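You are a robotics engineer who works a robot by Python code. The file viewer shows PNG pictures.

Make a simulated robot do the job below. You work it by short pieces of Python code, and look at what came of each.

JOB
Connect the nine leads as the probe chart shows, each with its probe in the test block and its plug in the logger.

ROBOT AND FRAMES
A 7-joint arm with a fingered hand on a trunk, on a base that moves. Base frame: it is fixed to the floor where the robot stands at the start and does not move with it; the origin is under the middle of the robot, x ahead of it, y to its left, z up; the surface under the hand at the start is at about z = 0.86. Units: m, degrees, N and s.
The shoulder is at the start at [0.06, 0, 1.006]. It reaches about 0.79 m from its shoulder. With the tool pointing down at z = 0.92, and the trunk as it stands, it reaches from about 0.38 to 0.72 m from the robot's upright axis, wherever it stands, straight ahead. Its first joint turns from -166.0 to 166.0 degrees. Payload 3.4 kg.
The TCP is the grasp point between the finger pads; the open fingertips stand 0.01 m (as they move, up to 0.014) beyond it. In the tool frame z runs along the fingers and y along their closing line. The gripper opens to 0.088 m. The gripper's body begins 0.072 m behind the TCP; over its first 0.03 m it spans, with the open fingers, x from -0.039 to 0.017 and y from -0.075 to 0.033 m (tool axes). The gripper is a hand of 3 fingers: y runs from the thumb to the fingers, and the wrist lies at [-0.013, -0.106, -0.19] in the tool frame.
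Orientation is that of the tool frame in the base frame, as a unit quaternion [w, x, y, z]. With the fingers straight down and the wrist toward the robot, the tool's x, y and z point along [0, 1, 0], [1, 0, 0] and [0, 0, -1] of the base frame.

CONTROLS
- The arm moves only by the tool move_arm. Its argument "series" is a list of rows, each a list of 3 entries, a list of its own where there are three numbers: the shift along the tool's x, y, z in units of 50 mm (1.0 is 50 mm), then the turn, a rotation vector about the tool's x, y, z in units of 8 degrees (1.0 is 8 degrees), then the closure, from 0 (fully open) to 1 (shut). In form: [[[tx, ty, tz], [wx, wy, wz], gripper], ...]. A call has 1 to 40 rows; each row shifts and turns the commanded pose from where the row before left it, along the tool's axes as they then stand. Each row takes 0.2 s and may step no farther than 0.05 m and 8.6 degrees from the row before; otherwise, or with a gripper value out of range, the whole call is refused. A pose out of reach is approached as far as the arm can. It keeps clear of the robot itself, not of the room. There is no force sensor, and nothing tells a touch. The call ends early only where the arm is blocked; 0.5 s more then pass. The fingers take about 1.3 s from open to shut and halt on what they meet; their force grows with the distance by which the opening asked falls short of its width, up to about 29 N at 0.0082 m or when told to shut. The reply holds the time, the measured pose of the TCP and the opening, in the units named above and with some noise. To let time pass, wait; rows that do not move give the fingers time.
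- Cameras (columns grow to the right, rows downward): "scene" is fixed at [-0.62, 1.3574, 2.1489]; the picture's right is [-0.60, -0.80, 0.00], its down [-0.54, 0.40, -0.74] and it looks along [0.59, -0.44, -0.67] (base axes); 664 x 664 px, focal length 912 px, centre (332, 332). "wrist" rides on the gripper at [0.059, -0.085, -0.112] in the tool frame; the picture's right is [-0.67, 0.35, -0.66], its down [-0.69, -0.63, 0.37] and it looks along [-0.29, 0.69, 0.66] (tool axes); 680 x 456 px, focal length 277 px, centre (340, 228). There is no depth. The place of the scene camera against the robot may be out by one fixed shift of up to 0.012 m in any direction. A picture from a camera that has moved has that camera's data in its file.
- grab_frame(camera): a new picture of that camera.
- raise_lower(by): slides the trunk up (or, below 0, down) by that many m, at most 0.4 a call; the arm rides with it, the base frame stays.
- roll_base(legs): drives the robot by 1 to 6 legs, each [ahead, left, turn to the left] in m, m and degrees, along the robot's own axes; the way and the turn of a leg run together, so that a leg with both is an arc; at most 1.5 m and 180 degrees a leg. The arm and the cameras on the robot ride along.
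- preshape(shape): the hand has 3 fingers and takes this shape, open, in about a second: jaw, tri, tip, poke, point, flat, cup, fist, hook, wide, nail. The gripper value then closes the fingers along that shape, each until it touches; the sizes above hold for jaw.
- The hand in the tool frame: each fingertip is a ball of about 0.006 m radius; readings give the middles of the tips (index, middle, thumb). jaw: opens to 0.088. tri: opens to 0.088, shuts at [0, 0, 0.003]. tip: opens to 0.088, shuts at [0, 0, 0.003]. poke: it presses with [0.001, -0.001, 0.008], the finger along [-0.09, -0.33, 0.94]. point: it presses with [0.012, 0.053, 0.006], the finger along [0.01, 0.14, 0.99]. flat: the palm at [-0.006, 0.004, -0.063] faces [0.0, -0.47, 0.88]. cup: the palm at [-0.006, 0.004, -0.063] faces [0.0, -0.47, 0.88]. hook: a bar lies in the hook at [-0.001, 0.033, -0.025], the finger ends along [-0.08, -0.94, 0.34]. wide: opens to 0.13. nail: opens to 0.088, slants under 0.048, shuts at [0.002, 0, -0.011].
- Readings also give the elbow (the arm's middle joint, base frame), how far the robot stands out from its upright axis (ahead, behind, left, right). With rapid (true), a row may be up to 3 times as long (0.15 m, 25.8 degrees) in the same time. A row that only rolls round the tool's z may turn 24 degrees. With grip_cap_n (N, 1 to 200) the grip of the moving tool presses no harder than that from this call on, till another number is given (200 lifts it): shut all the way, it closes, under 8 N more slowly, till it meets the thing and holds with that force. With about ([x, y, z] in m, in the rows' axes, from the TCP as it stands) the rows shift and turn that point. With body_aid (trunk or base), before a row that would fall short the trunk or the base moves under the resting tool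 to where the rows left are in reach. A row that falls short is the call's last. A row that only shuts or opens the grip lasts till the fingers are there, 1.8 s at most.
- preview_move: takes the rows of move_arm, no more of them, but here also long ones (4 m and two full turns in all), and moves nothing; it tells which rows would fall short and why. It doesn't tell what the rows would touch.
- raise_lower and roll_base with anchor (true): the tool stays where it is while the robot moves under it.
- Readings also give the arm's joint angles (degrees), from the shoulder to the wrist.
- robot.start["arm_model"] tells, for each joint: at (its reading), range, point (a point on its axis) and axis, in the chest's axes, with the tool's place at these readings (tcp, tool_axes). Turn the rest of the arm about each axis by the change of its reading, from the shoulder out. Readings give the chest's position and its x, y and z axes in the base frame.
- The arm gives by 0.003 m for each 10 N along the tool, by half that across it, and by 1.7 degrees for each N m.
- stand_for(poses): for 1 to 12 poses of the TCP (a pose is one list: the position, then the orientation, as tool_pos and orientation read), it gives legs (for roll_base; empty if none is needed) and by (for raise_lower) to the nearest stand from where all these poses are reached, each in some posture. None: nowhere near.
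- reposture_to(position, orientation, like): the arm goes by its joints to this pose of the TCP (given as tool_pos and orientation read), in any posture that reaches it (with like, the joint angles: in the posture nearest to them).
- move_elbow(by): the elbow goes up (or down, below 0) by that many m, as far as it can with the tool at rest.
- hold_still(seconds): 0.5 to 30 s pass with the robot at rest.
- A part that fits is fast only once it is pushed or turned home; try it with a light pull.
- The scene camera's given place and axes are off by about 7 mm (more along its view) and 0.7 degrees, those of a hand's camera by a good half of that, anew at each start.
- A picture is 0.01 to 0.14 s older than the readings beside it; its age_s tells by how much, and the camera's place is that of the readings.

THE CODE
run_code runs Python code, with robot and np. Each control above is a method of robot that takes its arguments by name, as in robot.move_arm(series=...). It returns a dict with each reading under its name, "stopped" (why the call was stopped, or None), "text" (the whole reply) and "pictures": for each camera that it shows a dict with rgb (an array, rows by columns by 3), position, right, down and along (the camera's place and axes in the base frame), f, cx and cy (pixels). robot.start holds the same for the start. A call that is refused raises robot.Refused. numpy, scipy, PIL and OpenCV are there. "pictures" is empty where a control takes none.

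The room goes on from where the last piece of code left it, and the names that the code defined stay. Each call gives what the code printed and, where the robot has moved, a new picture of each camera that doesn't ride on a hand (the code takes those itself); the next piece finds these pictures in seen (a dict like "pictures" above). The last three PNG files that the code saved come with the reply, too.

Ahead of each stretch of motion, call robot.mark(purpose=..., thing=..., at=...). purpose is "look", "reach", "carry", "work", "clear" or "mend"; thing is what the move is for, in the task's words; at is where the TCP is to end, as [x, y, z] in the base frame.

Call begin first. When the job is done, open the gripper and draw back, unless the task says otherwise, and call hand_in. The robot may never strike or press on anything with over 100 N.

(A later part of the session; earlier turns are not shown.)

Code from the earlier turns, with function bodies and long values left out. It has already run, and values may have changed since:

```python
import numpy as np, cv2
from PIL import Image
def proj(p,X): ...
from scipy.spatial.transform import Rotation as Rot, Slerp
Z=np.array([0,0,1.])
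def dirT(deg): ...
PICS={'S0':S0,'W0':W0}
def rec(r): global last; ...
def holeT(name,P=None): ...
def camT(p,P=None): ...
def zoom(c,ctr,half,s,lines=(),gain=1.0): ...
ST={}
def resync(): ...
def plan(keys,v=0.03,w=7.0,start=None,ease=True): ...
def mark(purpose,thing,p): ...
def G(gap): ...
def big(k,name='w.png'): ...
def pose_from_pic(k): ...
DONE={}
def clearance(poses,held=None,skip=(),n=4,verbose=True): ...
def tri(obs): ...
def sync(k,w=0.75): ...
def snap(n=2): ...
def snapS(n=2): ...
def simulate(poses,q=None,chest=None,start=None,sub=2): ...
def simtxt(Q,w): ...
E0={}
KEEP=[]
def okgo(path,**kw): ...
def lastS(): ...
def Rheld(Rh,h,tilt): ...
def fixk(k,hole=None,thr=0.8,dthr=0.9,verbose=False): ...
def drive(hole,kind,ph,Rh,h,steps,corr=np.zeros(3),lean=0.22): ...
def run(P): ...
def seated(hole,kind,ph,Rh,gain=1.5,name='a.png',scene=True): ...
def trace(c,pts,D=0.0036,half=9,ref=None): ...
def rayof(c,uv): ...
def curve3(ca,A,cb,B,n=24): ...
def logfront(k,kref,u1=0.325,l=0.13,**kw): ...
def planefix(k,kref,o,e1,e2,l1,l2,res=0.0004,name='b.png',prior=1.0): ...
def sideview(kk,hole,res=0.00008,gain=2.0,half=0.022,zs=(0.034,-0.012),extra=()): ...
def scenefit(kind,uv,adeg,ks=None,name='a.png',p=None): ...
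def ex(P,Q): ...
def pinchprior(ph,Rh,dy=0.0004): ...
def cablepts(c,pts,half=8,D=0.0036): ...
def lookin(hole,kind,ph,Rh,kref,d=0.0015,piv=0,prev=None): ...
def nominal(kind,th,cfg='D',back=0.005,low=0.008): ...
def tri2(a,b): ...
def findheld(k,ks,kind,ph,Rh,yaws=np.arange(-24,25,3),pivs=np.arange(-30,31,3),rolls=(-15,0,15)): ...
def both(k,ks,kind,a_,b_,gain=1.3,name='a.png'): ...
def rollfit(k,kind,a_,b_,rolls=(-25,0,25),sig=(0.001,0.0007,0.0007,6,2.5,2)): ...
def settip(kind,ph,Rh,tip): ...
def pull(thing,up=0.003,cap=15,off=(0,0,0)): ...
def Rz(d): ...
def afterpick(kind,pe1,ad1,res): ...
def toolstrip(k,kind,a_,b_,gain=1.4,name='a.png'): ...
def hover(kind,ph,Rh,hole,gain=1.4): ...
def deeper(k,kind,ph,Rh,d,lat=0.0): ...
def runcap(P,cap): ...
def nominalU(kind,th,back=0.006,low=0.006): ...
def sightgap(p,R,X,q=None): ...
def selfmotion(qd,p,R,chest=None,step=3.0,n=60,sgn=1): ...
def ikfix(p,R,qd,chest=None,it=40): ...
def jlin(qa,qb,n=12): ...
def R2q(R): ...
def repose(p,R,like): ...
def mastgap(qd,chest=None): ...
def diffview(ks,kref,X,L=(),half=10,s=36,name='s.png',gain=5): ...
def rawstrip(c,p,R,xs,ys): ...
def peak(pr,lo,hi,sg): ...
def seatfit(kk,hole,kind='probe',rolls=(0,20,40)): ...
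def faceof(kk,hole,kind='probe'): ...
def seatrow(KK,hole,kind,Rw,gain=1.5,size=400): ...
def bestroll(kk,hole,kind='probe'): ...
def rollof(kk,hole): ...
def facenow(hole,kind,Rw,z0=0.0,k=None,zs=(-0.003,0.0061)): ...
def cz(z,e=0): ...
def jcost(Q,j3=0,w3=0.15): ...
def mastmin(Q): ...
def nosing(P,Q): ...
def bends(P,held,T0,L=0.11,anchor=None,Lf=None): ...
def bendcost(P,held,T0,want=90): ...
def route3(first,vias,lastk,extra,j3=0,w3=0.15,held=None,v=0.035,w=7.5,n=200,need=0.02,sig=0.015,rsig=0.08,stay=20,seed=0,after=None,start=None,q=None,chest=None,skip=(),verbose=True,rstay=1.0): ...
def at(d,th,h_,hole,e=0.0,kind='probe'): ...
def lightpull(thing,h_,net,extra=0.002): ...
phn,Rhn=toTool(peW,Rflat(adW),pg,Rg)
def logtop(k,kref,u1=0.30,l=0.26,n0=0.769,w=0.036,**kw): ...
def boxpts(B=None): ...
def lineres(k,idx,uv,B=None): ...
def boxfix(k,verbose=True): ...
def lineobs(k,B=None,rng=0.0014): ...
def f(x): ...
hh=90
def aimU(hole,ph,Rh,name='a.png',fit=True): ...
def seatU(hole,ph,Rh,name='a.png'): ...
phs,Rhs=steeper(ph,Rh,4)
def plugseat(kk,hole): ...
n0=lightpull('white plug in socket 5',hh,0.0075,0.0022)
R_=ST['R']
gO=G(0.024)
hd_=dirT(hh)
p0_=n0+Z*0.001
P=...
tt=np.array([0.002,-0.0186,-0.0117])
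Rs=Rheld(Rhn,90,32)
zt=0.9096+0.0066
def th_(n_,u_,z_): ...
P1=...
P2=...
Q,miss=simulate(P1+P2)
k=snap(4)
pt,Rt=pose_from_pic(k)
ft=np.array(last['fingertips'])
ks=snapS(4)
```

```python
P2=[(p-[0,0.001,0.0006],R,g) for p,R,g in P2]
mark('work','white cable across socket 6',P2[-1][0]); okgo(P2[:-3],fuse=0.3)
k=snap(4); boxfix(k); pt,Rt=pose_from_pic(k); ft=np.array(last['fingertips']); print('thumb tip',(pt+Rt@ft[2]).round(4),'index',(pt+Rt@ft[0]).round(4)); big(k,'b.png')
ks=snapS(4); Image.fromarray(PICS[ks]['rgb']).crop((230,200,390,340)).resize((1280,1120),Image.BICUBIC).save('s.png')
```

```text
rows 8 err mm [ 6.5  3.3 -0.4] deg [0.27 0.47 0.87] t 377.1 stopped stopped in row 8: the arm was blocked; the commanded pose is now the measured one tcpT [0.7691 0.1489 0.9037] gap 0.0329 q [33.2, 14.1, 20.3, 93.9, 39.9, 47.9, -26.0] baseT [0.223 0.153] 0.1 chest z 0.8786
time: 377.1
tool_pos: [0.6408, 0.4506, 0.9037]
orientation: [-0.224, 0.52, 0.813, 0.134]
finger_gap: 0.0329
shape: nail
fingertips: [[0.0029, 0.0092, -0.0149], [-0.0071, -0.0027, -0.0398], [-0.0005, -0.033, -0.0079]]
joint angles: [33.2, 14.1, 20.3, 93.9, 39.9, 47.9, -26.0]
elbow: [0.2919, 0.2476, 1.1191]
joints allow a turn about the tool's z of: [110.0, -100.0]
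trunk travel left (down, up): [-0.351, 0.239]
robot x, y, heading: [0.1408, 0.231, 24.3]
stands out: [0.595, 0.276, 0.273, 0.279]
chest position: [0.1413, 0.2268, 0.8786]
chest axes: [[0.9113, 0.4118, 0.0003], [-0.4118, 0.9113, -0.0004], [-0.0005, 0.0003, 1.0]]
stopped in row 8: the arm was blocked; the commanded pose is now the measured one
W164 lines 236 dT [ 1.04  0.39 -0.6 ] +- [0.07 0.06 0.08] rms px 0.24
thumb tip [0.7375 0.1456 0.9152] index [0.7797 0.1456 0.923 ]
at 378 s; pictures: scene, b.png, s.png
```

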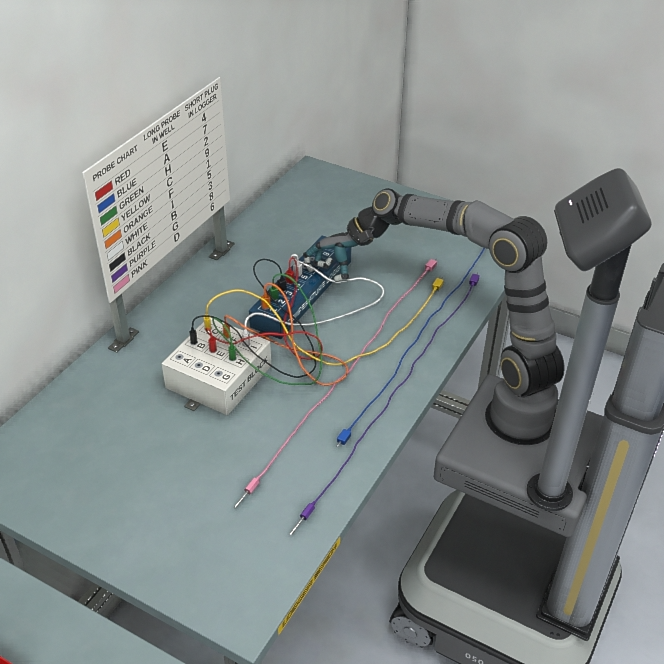

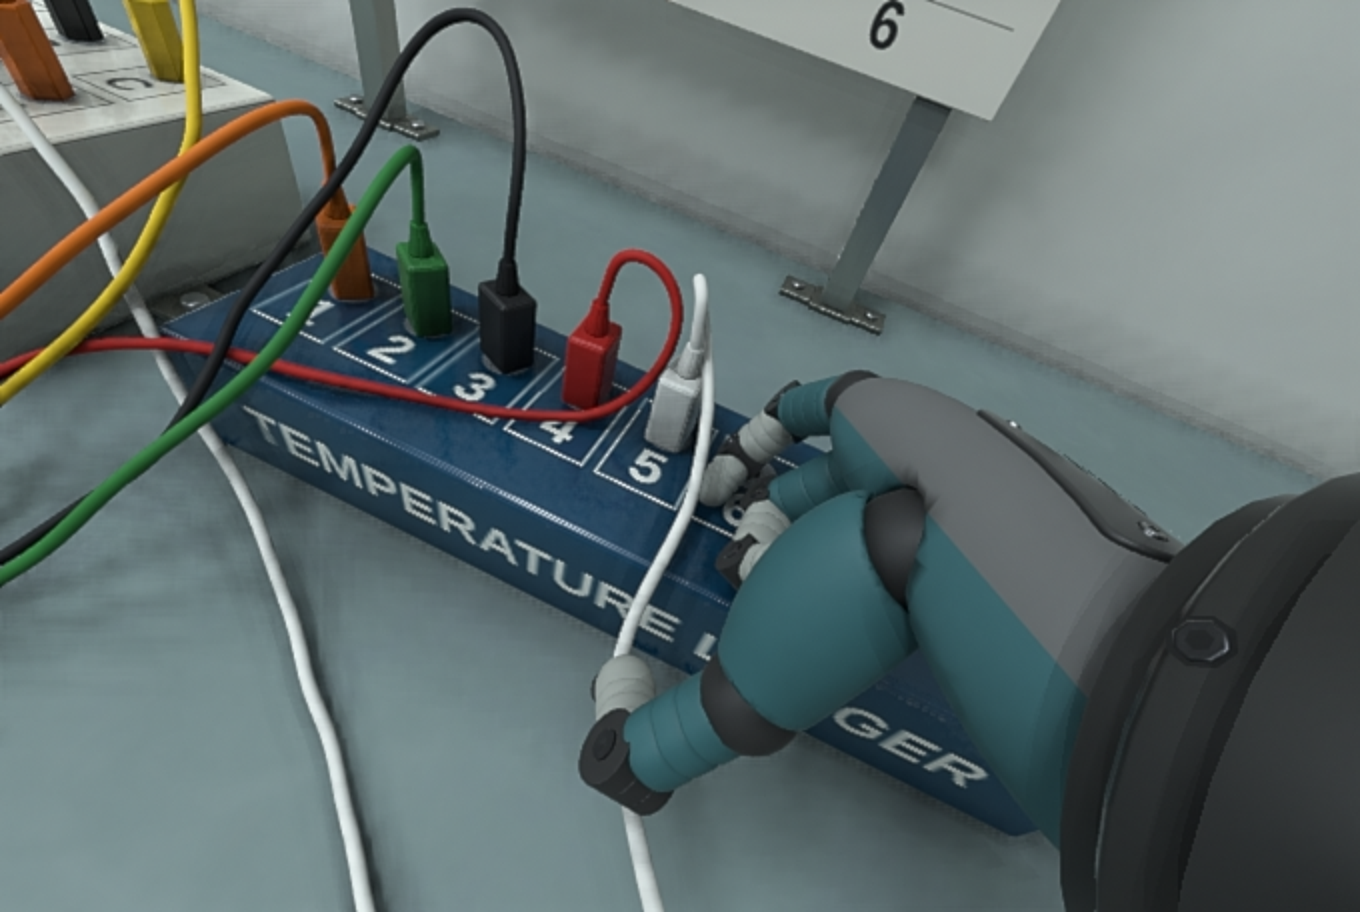

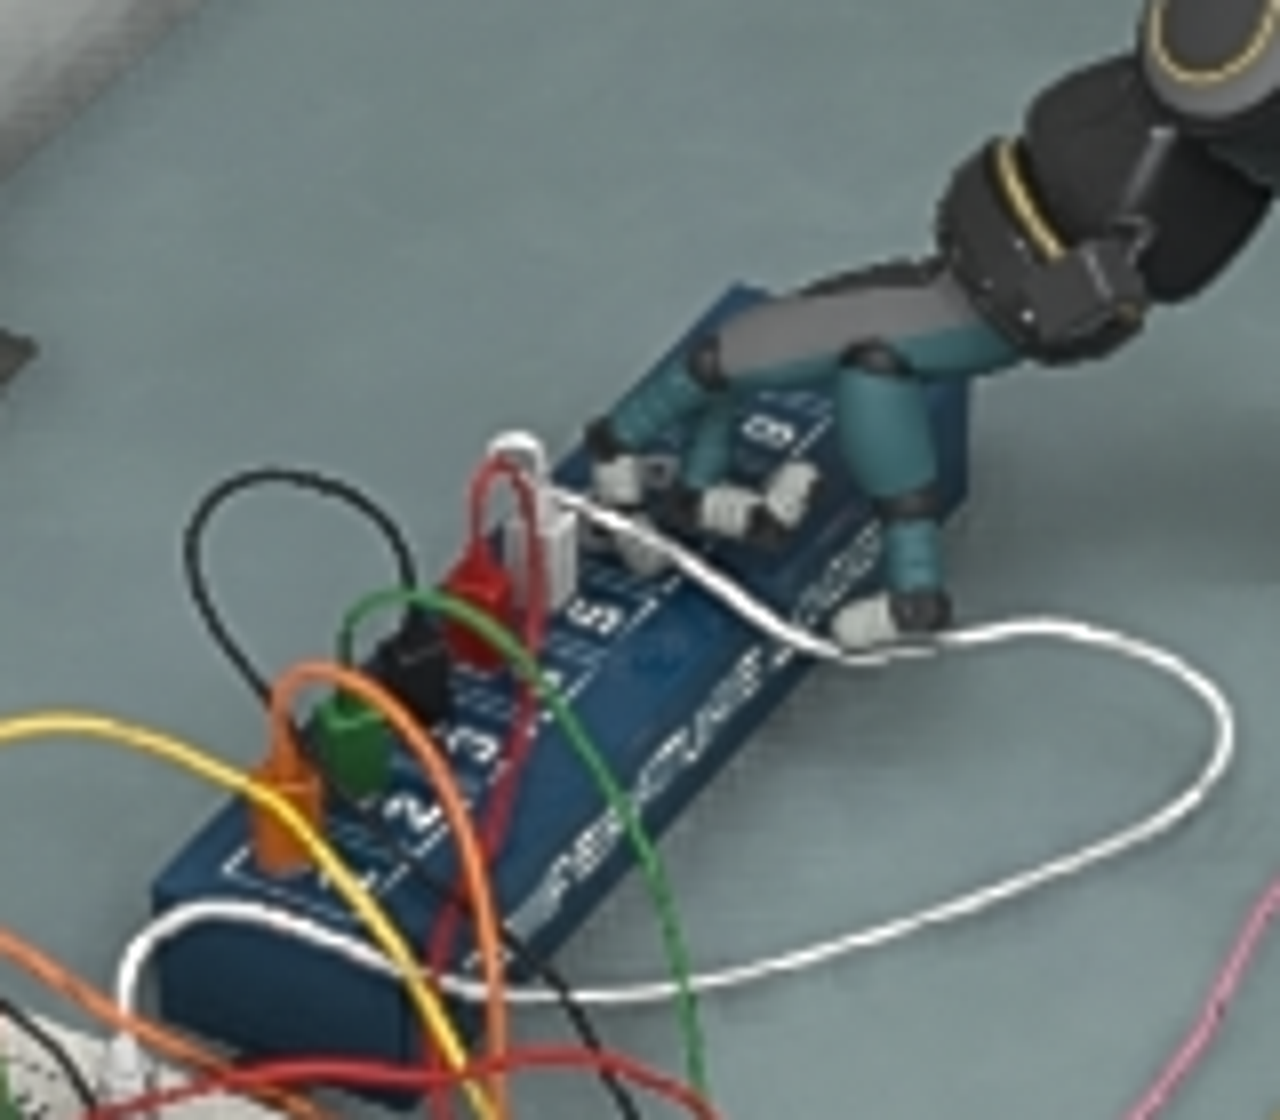

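```python
resync(); p0_=ST['p'].copy(); R_=ST['R']; gO=G(0.023)
P=[(p0_+[0.001,-0.001,0.006],R_,gO),(p0_+[0.0,-0.004,0.02],R_,gO),(p0_+[-0.006,-0.012,0.04],R_,gO)]
mark('mend','white cable across socket 6',P[-1][0]); run(P)
k=snap(4); boxfix(k); big(k,'b.png'); print([plugseat(k,h_)[:2] for h_ in '345'])
ks=snapS(4); Image.fromarray(PICS[ks]['rgb']).crop((230,200,430,360)).resize((1400,1120),Image.BICUBIC).save('s.png')
```

```text
lag [ 2.4  1.1 -0.5] [0.04 0.04 0.02] t 380.0 stopped None tcpT [0.7653 0.138  0.9453] gap 0.0231 q [33.9, 12.2, 19.0, 88.7, 38.3, 54.2, -22.5] baseT [0.221 0.147] 0.2 chest z 0.8772
[[0.0026, 0.017, -0.011], [-0.007, -0.0028, -0.0387], [0.0008, -0.0183, -0.0115]]
W165 lines 318 dT [-0.68 -1.15  0.62] +- [0.06 0.04 0.08] rms px 0.26
[(array([0.7, 0.5, 0.6]), 95), (array([-0.5,  0. ,  0.1]), 83), (array([-0.4,  0.1, -0. ]), 84)]
at 380 s; pictures: scene, b.png, s.png
```

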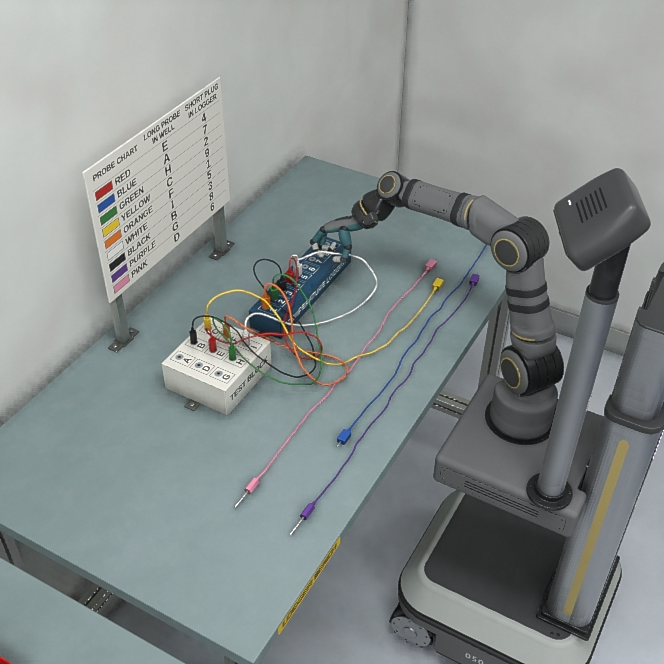

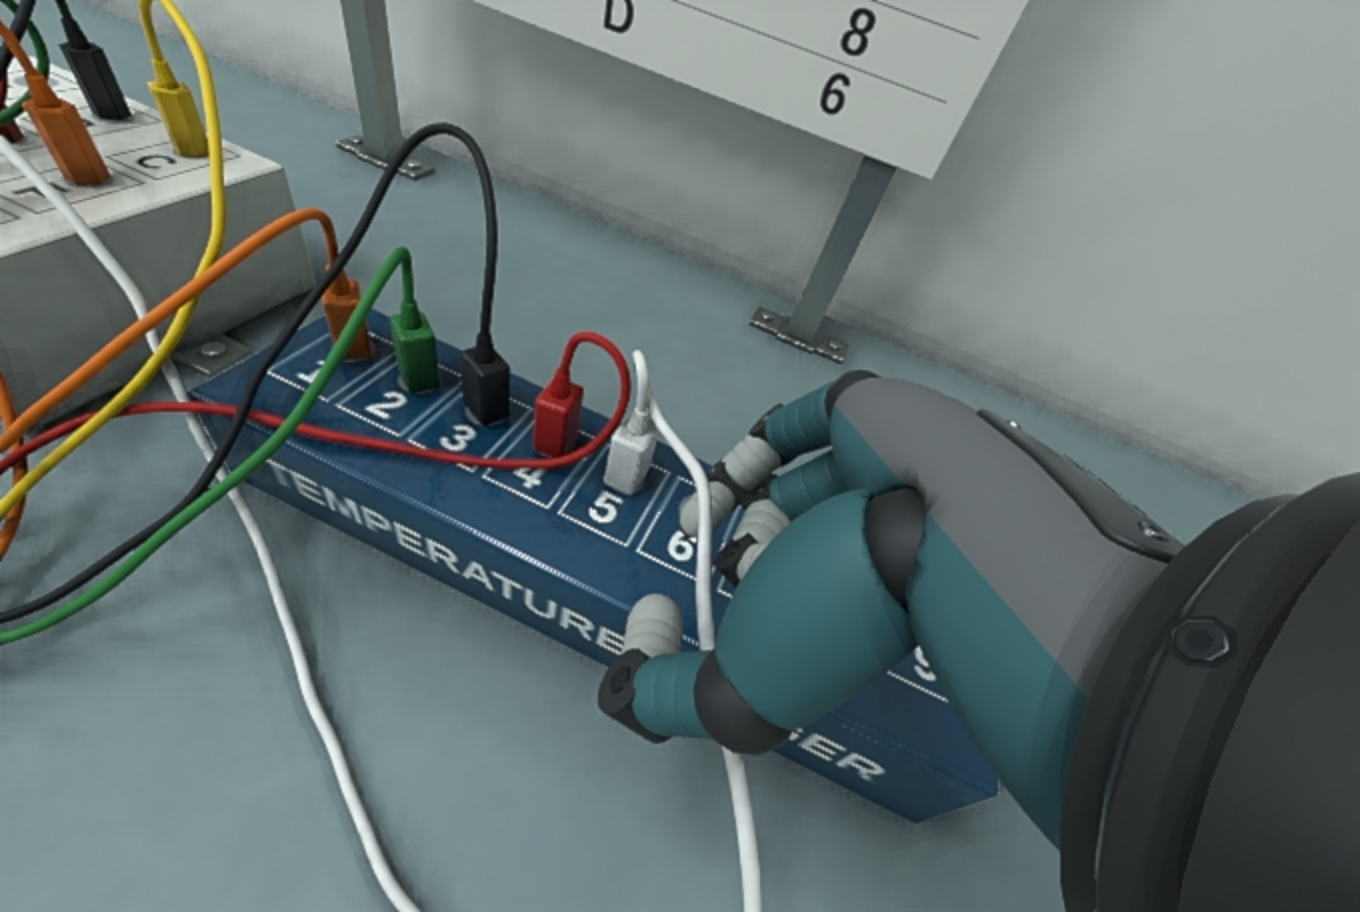

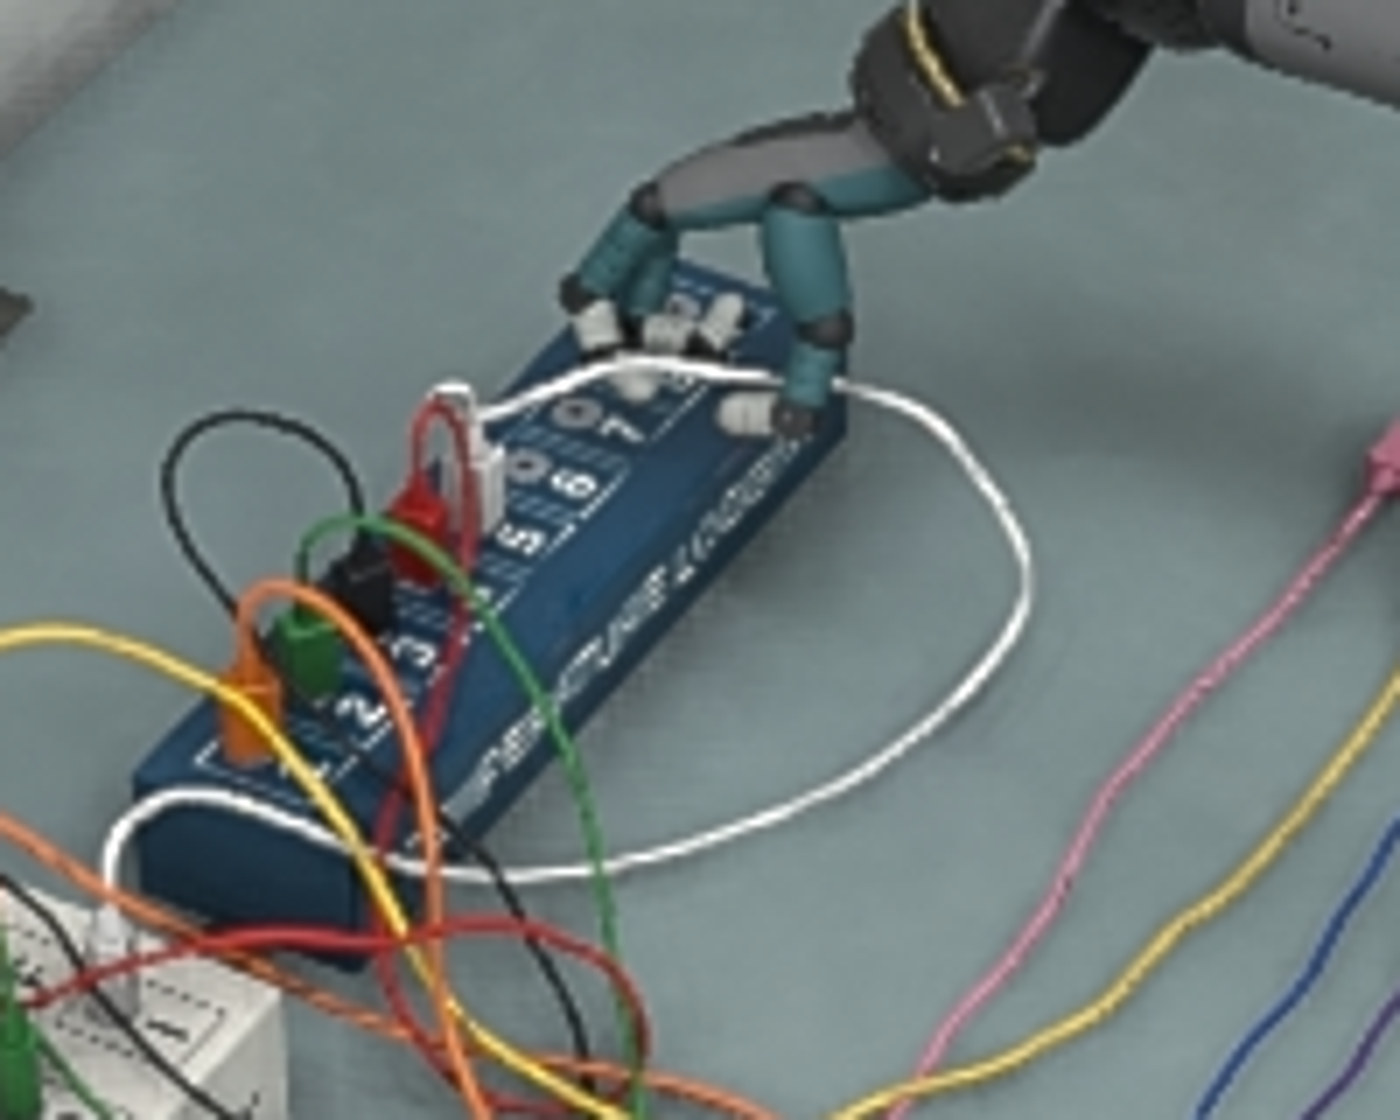

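```python
import inspect
k=snap(3); big(k); ks=snapS(4)
Image.fromarray(PICS[ks]['rgb']).crop((150,170,560,480)).resize((1435,1085),Image.BICUBIC).save('s.png')
```

```text
at 380 s; pictures: w.png, s.png
```

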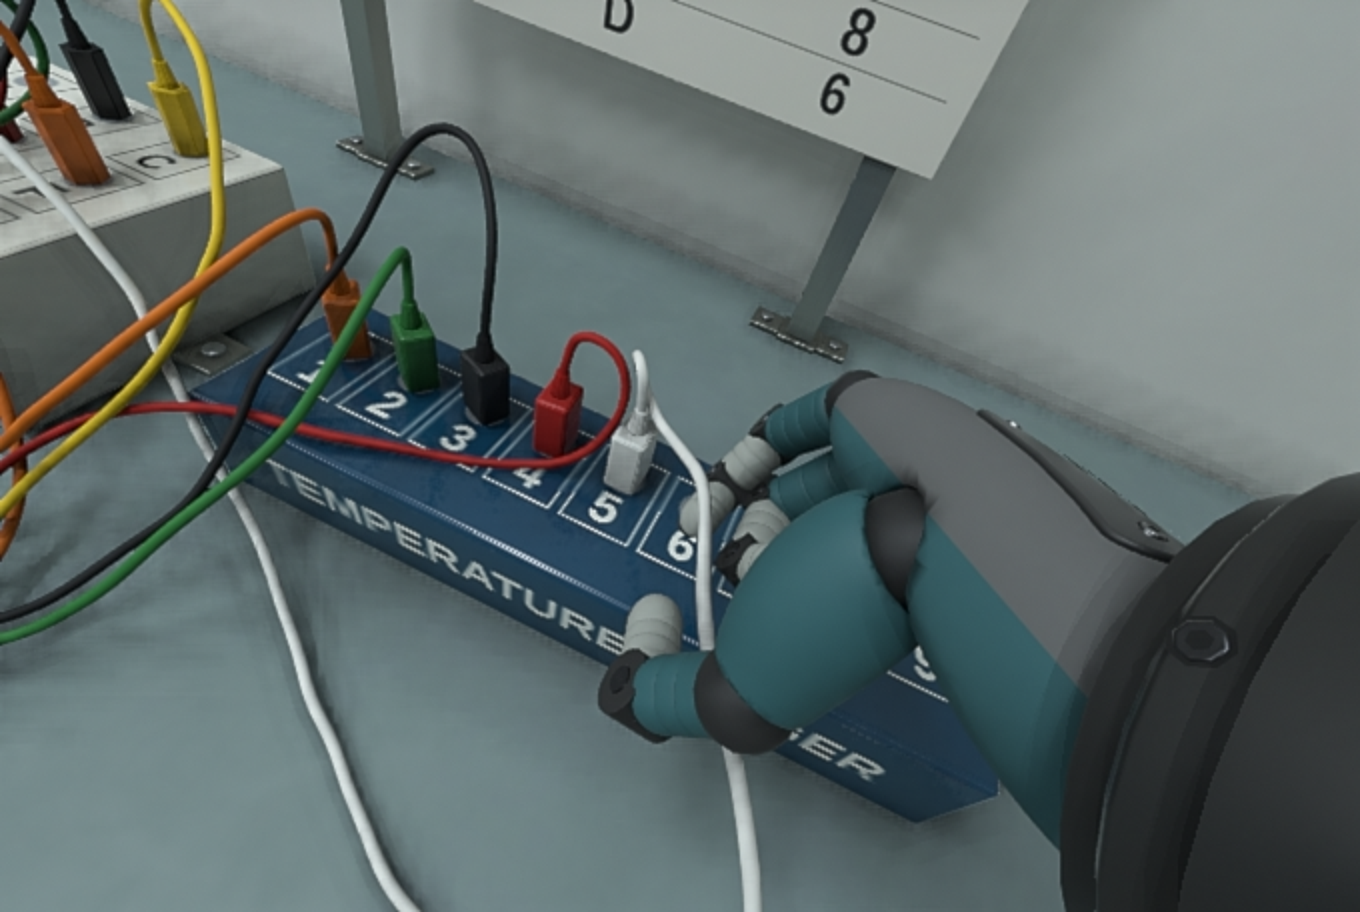

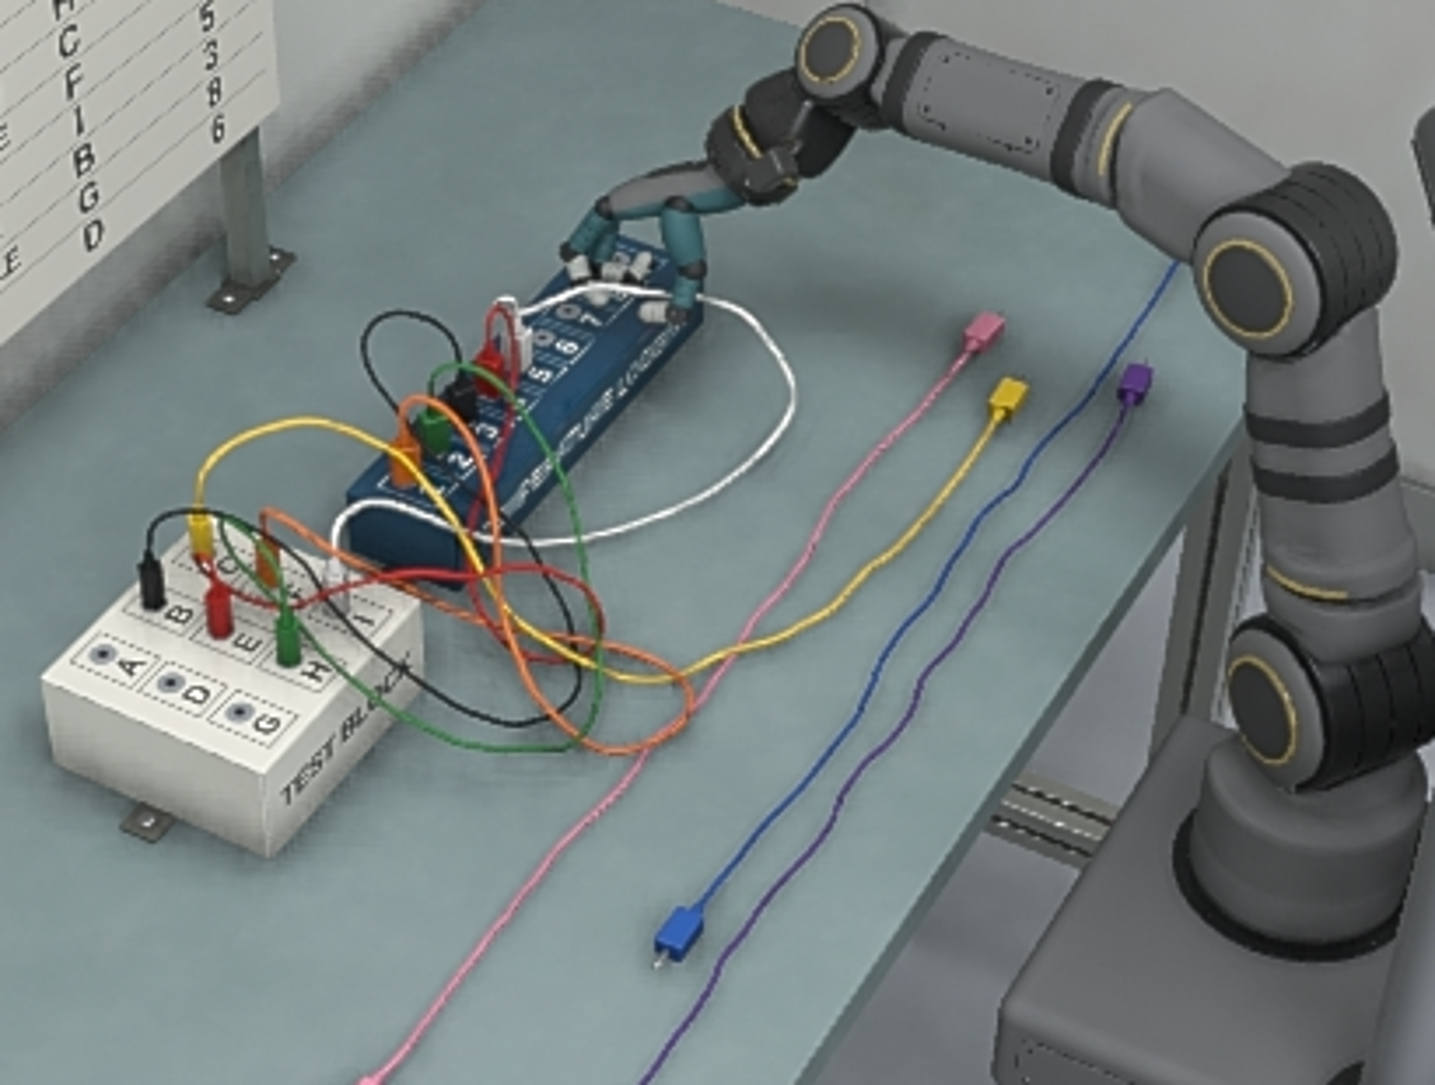

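```python
R_=ST['R'].copy()
Rp=lambda d: Rot.from_rotvec(dirT(180)*d,degrees=True).as_matrix()@R_
print(Rp(12)[:,2].round(2))
keys=[((0.762,0.142,0.972),Rp(5),G(0.015)),((0.745,0.155,0.997),Rp(10),G(0.010)),((0.712,0.168,1.000),Rp(10),G(0.010))]
path=plan(keys,v=0.014,w=4)
clearance(path,n=5); print(len(path),simtxt(*simulate(path)))
if Rp(12)[2,2]>R_[2,2]:
    mark('mend','white lead',keys[-1][0]); okgo(path)
    k=snap(3); big(k); ks=snapS(4)
    Image.fromarray(PICS[ks]['rgb']).crop((150,170,560,480)).resize((1435,1085),Image.BICUBIC).save('s.png')
```

```text
[-0.01  0.31 -0.95]
clear: orange loop 19mm itip@8, red loop 28mm ipip@2, in 5 39mm idip@0, logger 41mm itip@0, tail 5 42mm ipip@0
9 end [ 30.  -3.  19.  93.  29.  59. -13.] j1 29..34 j4 84..93 j5 25..37 j6 55..59 j7 -21..-12 step 3 miss 0
at 380 s; pictures: none, as the robot has not moved
```

```python
keys=[((0.762,0.142,0.972),Rp(-5),G(0.015)),((0.745,0.154,0.997),Rp(-10),G(0.010)),((0.712,0.164,1.000),Rp(-10),G(0.010))]
path=plan(keys,v=0.014,w=4)
clearance(path,n=5); print(len(path),simtxt(*simulate(path)))
mark('mend','white lead',keys[-1][0]); okgo(path)
k=snap(3); big(k); ks=snapS(4)
Image.fromarray(PICS[ks]['rgb']).crop((150,170,560,480)).resize((1435,1085),Image.BICUBIC).save('s.png')
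```

```text
clear: orange loop 26mm itip@8, red loop 30mm idip@2, in 5 39mm idip@0, logger 41mm itip@0, tail 5 42mm ipip@0
9 end [ 39.   0.  19.  96.  51.  64. -22.] j1 34..39 j4 86..96 j5 39..51 j6 55..64 j7 -22..-20 step 3 miss 0
rows 9 err mm [2.3 0.7 0.7] deg [-0.16 -0.23 -0.14] t 382.4 stopped None tcpT [0.7143 0.1645 1.001 ] gap 0.0008 q [38.0, 0.2, 18.1, 96.2, 50.7, 63.4, -22.1] baseT [0.221 0.147] 0.2 chest z 0.8772
at 383 s; pictures: scene, w.png, s.png
```

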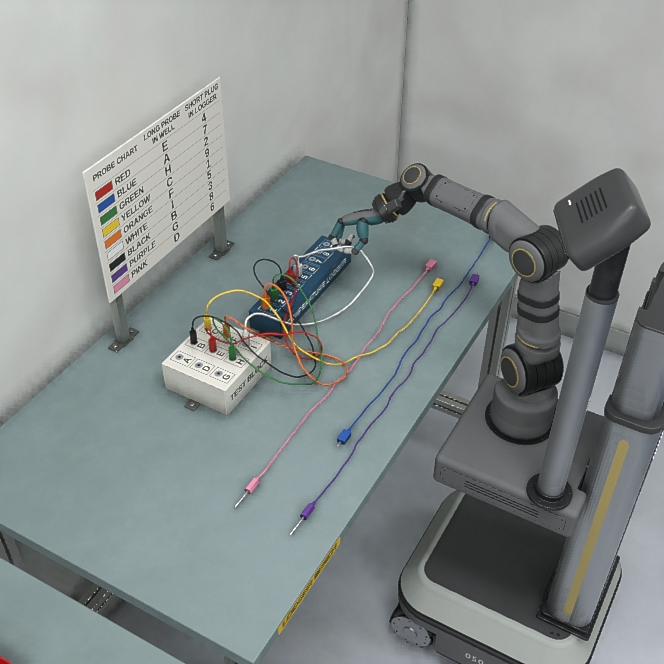

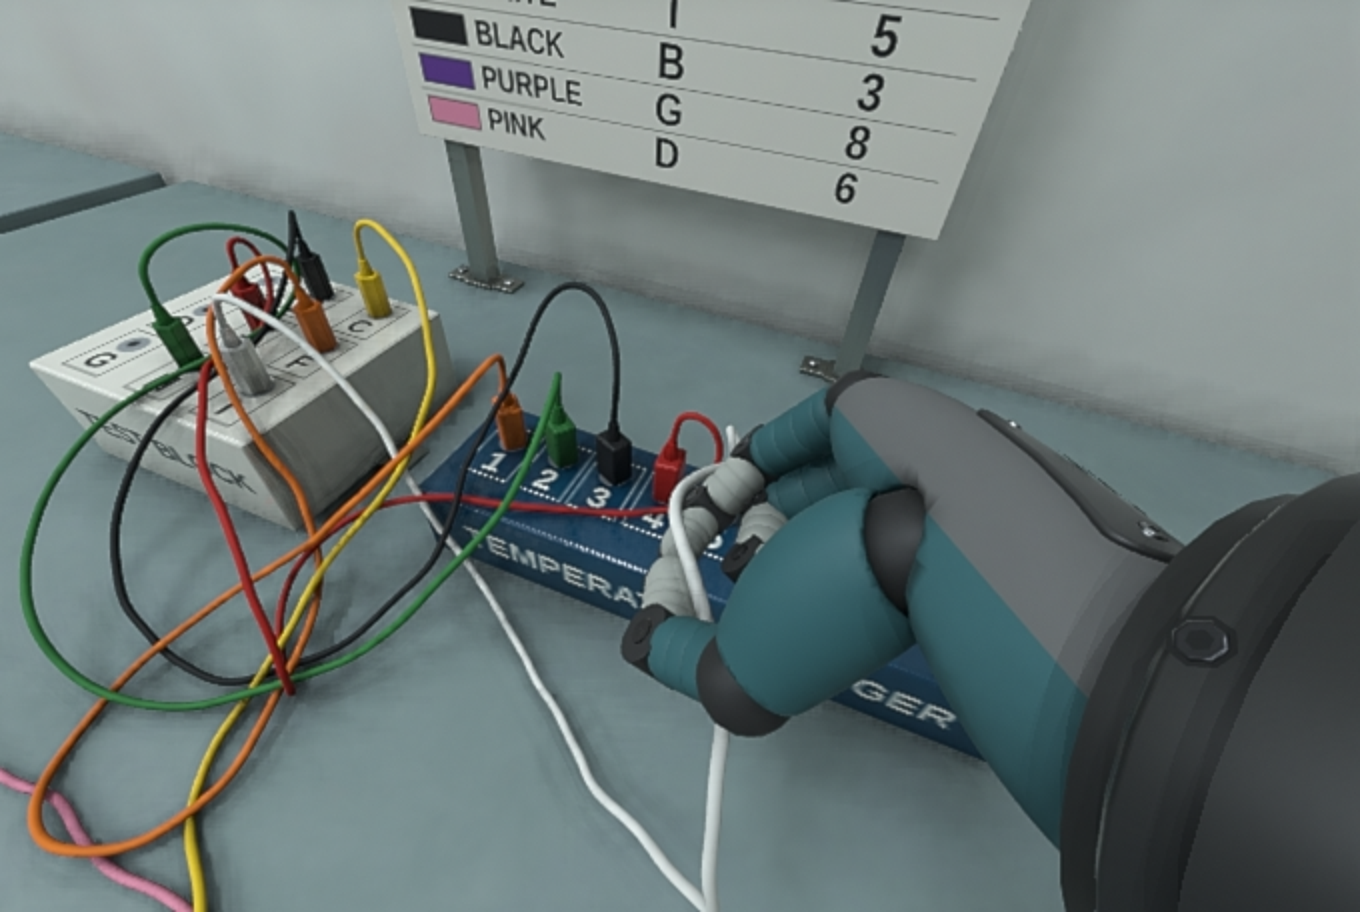

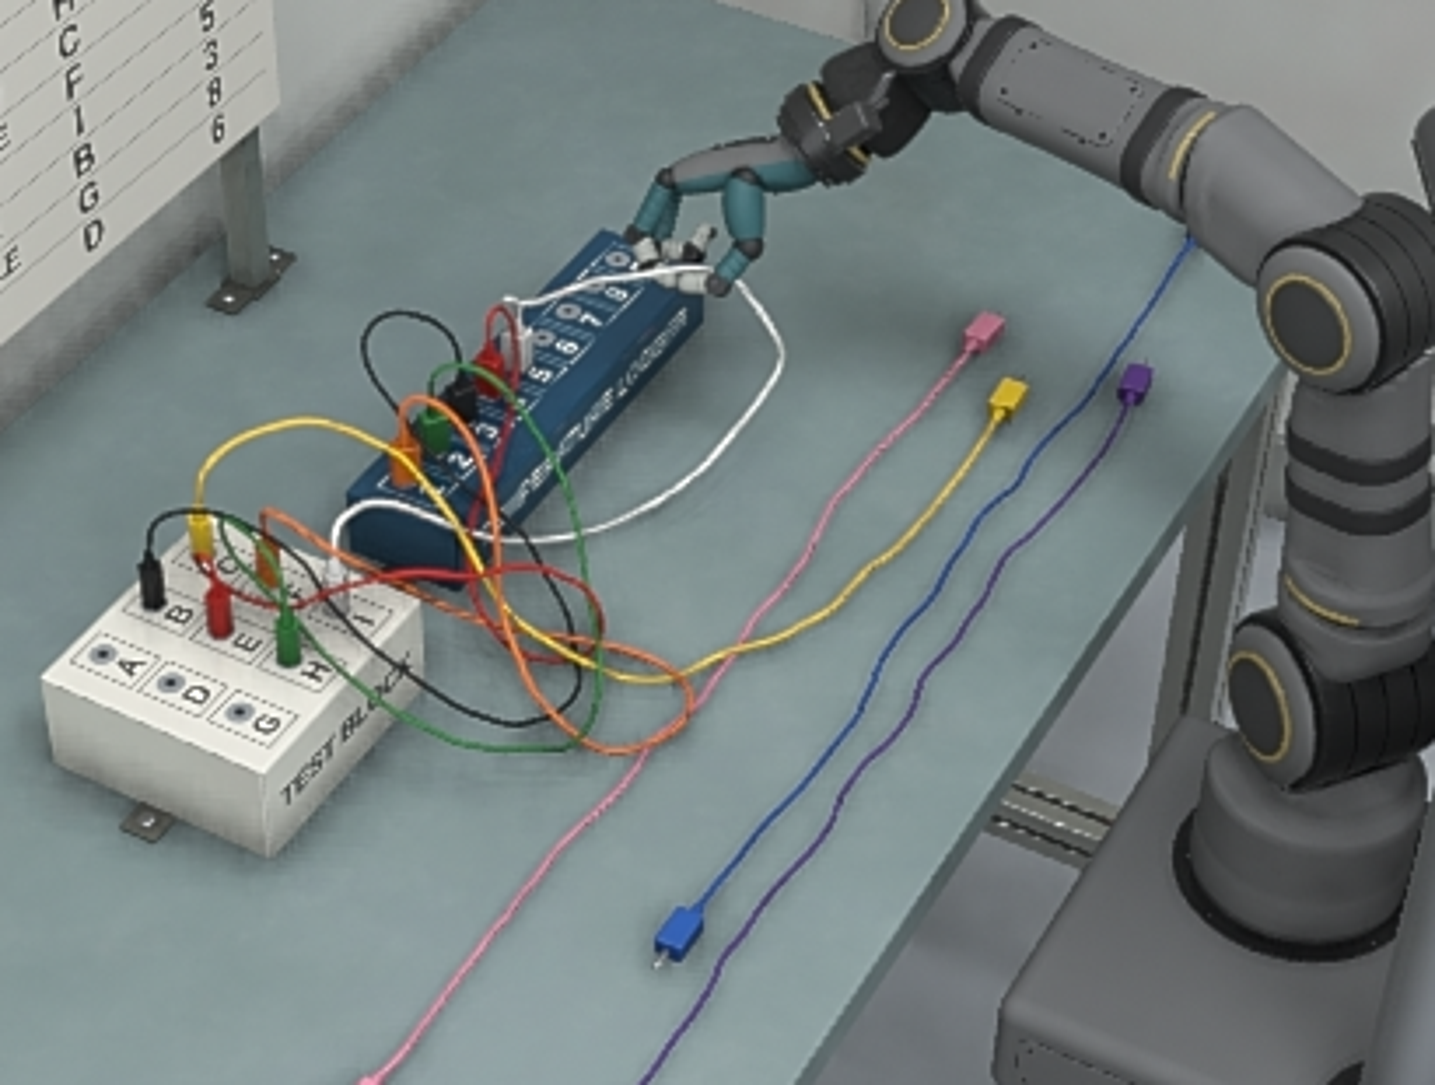

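```python
cs=camT(PICS[ks]); cw=camT(PICS[k]); c5=holeT('5')+[0,0,0.04]
Image.fromarray(np.hstack([zoom(cs,proj(cs,c5)+[15,-5],40,9,(),1.1),zoom(cw,proj(cw,c5),60,6,(),1.3)])).save('a.png')
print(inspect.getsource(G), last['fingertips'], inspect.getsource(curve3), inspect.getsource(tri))
```

```text
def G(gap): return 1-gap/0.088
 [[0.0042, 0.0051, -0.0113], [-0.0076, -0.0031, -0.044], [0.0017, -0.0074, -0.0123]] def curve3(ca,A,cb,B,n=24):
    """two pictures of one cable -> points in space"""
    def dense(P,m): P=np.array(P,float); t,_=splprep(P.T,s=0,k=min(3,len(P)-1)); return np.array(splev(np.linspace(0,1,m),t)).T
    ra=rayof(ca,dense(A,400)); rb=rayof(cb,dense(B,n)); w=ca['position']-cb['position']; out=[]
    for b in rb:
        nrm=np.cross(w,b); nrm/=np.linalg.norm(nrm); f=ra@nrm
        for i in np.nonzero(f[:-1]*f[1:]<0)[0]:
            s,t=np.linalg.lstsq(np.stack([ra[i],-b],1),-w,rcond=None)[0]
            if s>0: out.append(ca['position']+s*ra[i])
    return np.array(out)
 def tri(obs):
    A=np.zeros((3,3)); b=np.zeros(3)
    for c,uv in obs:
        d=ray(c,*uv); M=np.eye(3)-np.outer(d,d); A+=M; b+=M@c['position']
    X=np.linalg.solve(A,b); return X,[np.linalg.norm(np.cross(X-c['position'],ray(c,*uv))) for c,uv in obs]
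at 383 s; pictures: a.png
```

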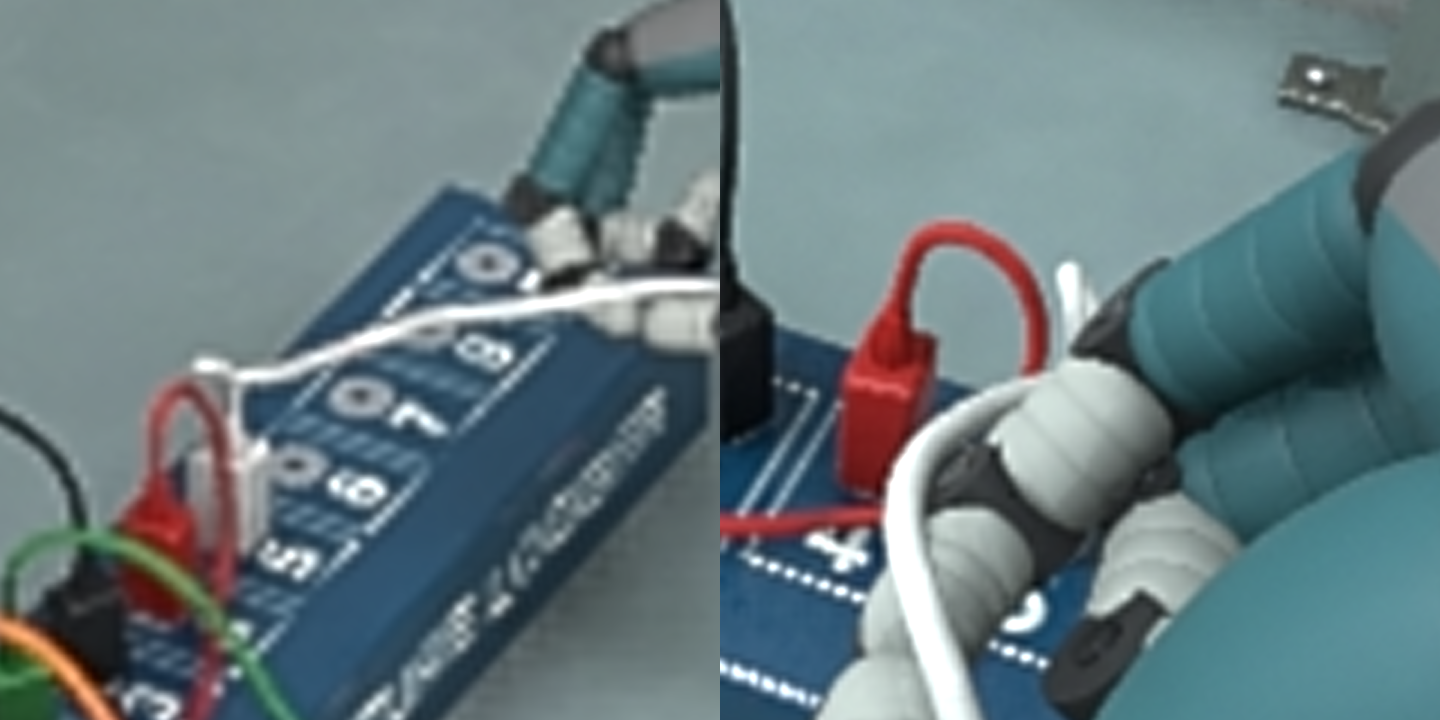

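```python
KEEP[:]=[b for b in KEEP if b[0]!='orange loop']+[('orange loop',np.array([0.70,0.245,0.]),np.array([0.83,0.31,1.0]))]
keys=[((0.700,0.192,0.975),Rp(-3),G(0.008)),((0.692,0.203,0.945),Rp(6),G(0.012)),((0.692,0.198,0.938),Rp(12),G(0.040)),((0.690,0.185,0.948),Rp(15),G(0.062))]
path=plan(keys,v=0.012,w=3.5); path+= [(path[-1][0]+[-0.001,-0.003,0.004],path[-1][1],G(0.062))]
clearance(path,n=5); print(len(path),simtxt(*simulate(path)))
mark('mend','white lead',path[-1][0]); okgo(path)
k=snap(3); big(k); ks=snapS(4)
Image.fromarray(PICS[ks]['rgb']).crop((150,170,560,480)).resize((1435,1085),Image.BICUBIC).save('s.png')
```

```text
clear: tangle 16mm itip@7, orange loop 38mm itip@6, logger 60mm idip@8, red loop 63mm ipip@1, table 82mm itip@8
12 end [ 36. -10.  26. 107.  29.  50. -16.] j1 34..38 j4 97..109 j5 29..50 j6 47..63 j7 -22..-16 step 4 miss 0
rows 12 err mm [ 2.9  1.6 -1.5] deg [-0.06  0.19 -0.12] t 385.4 stopped None tcpT [0.6916 0.1822 0.9507] gap 0.0611 q [34.5, -9.7, 25.7, 106.4, 28.1, 50.0, -14.9] baseT [0.221 0.147] 0.2 chest z 0.8772
at 385 s; pictures: scene, w.png, s.png
```

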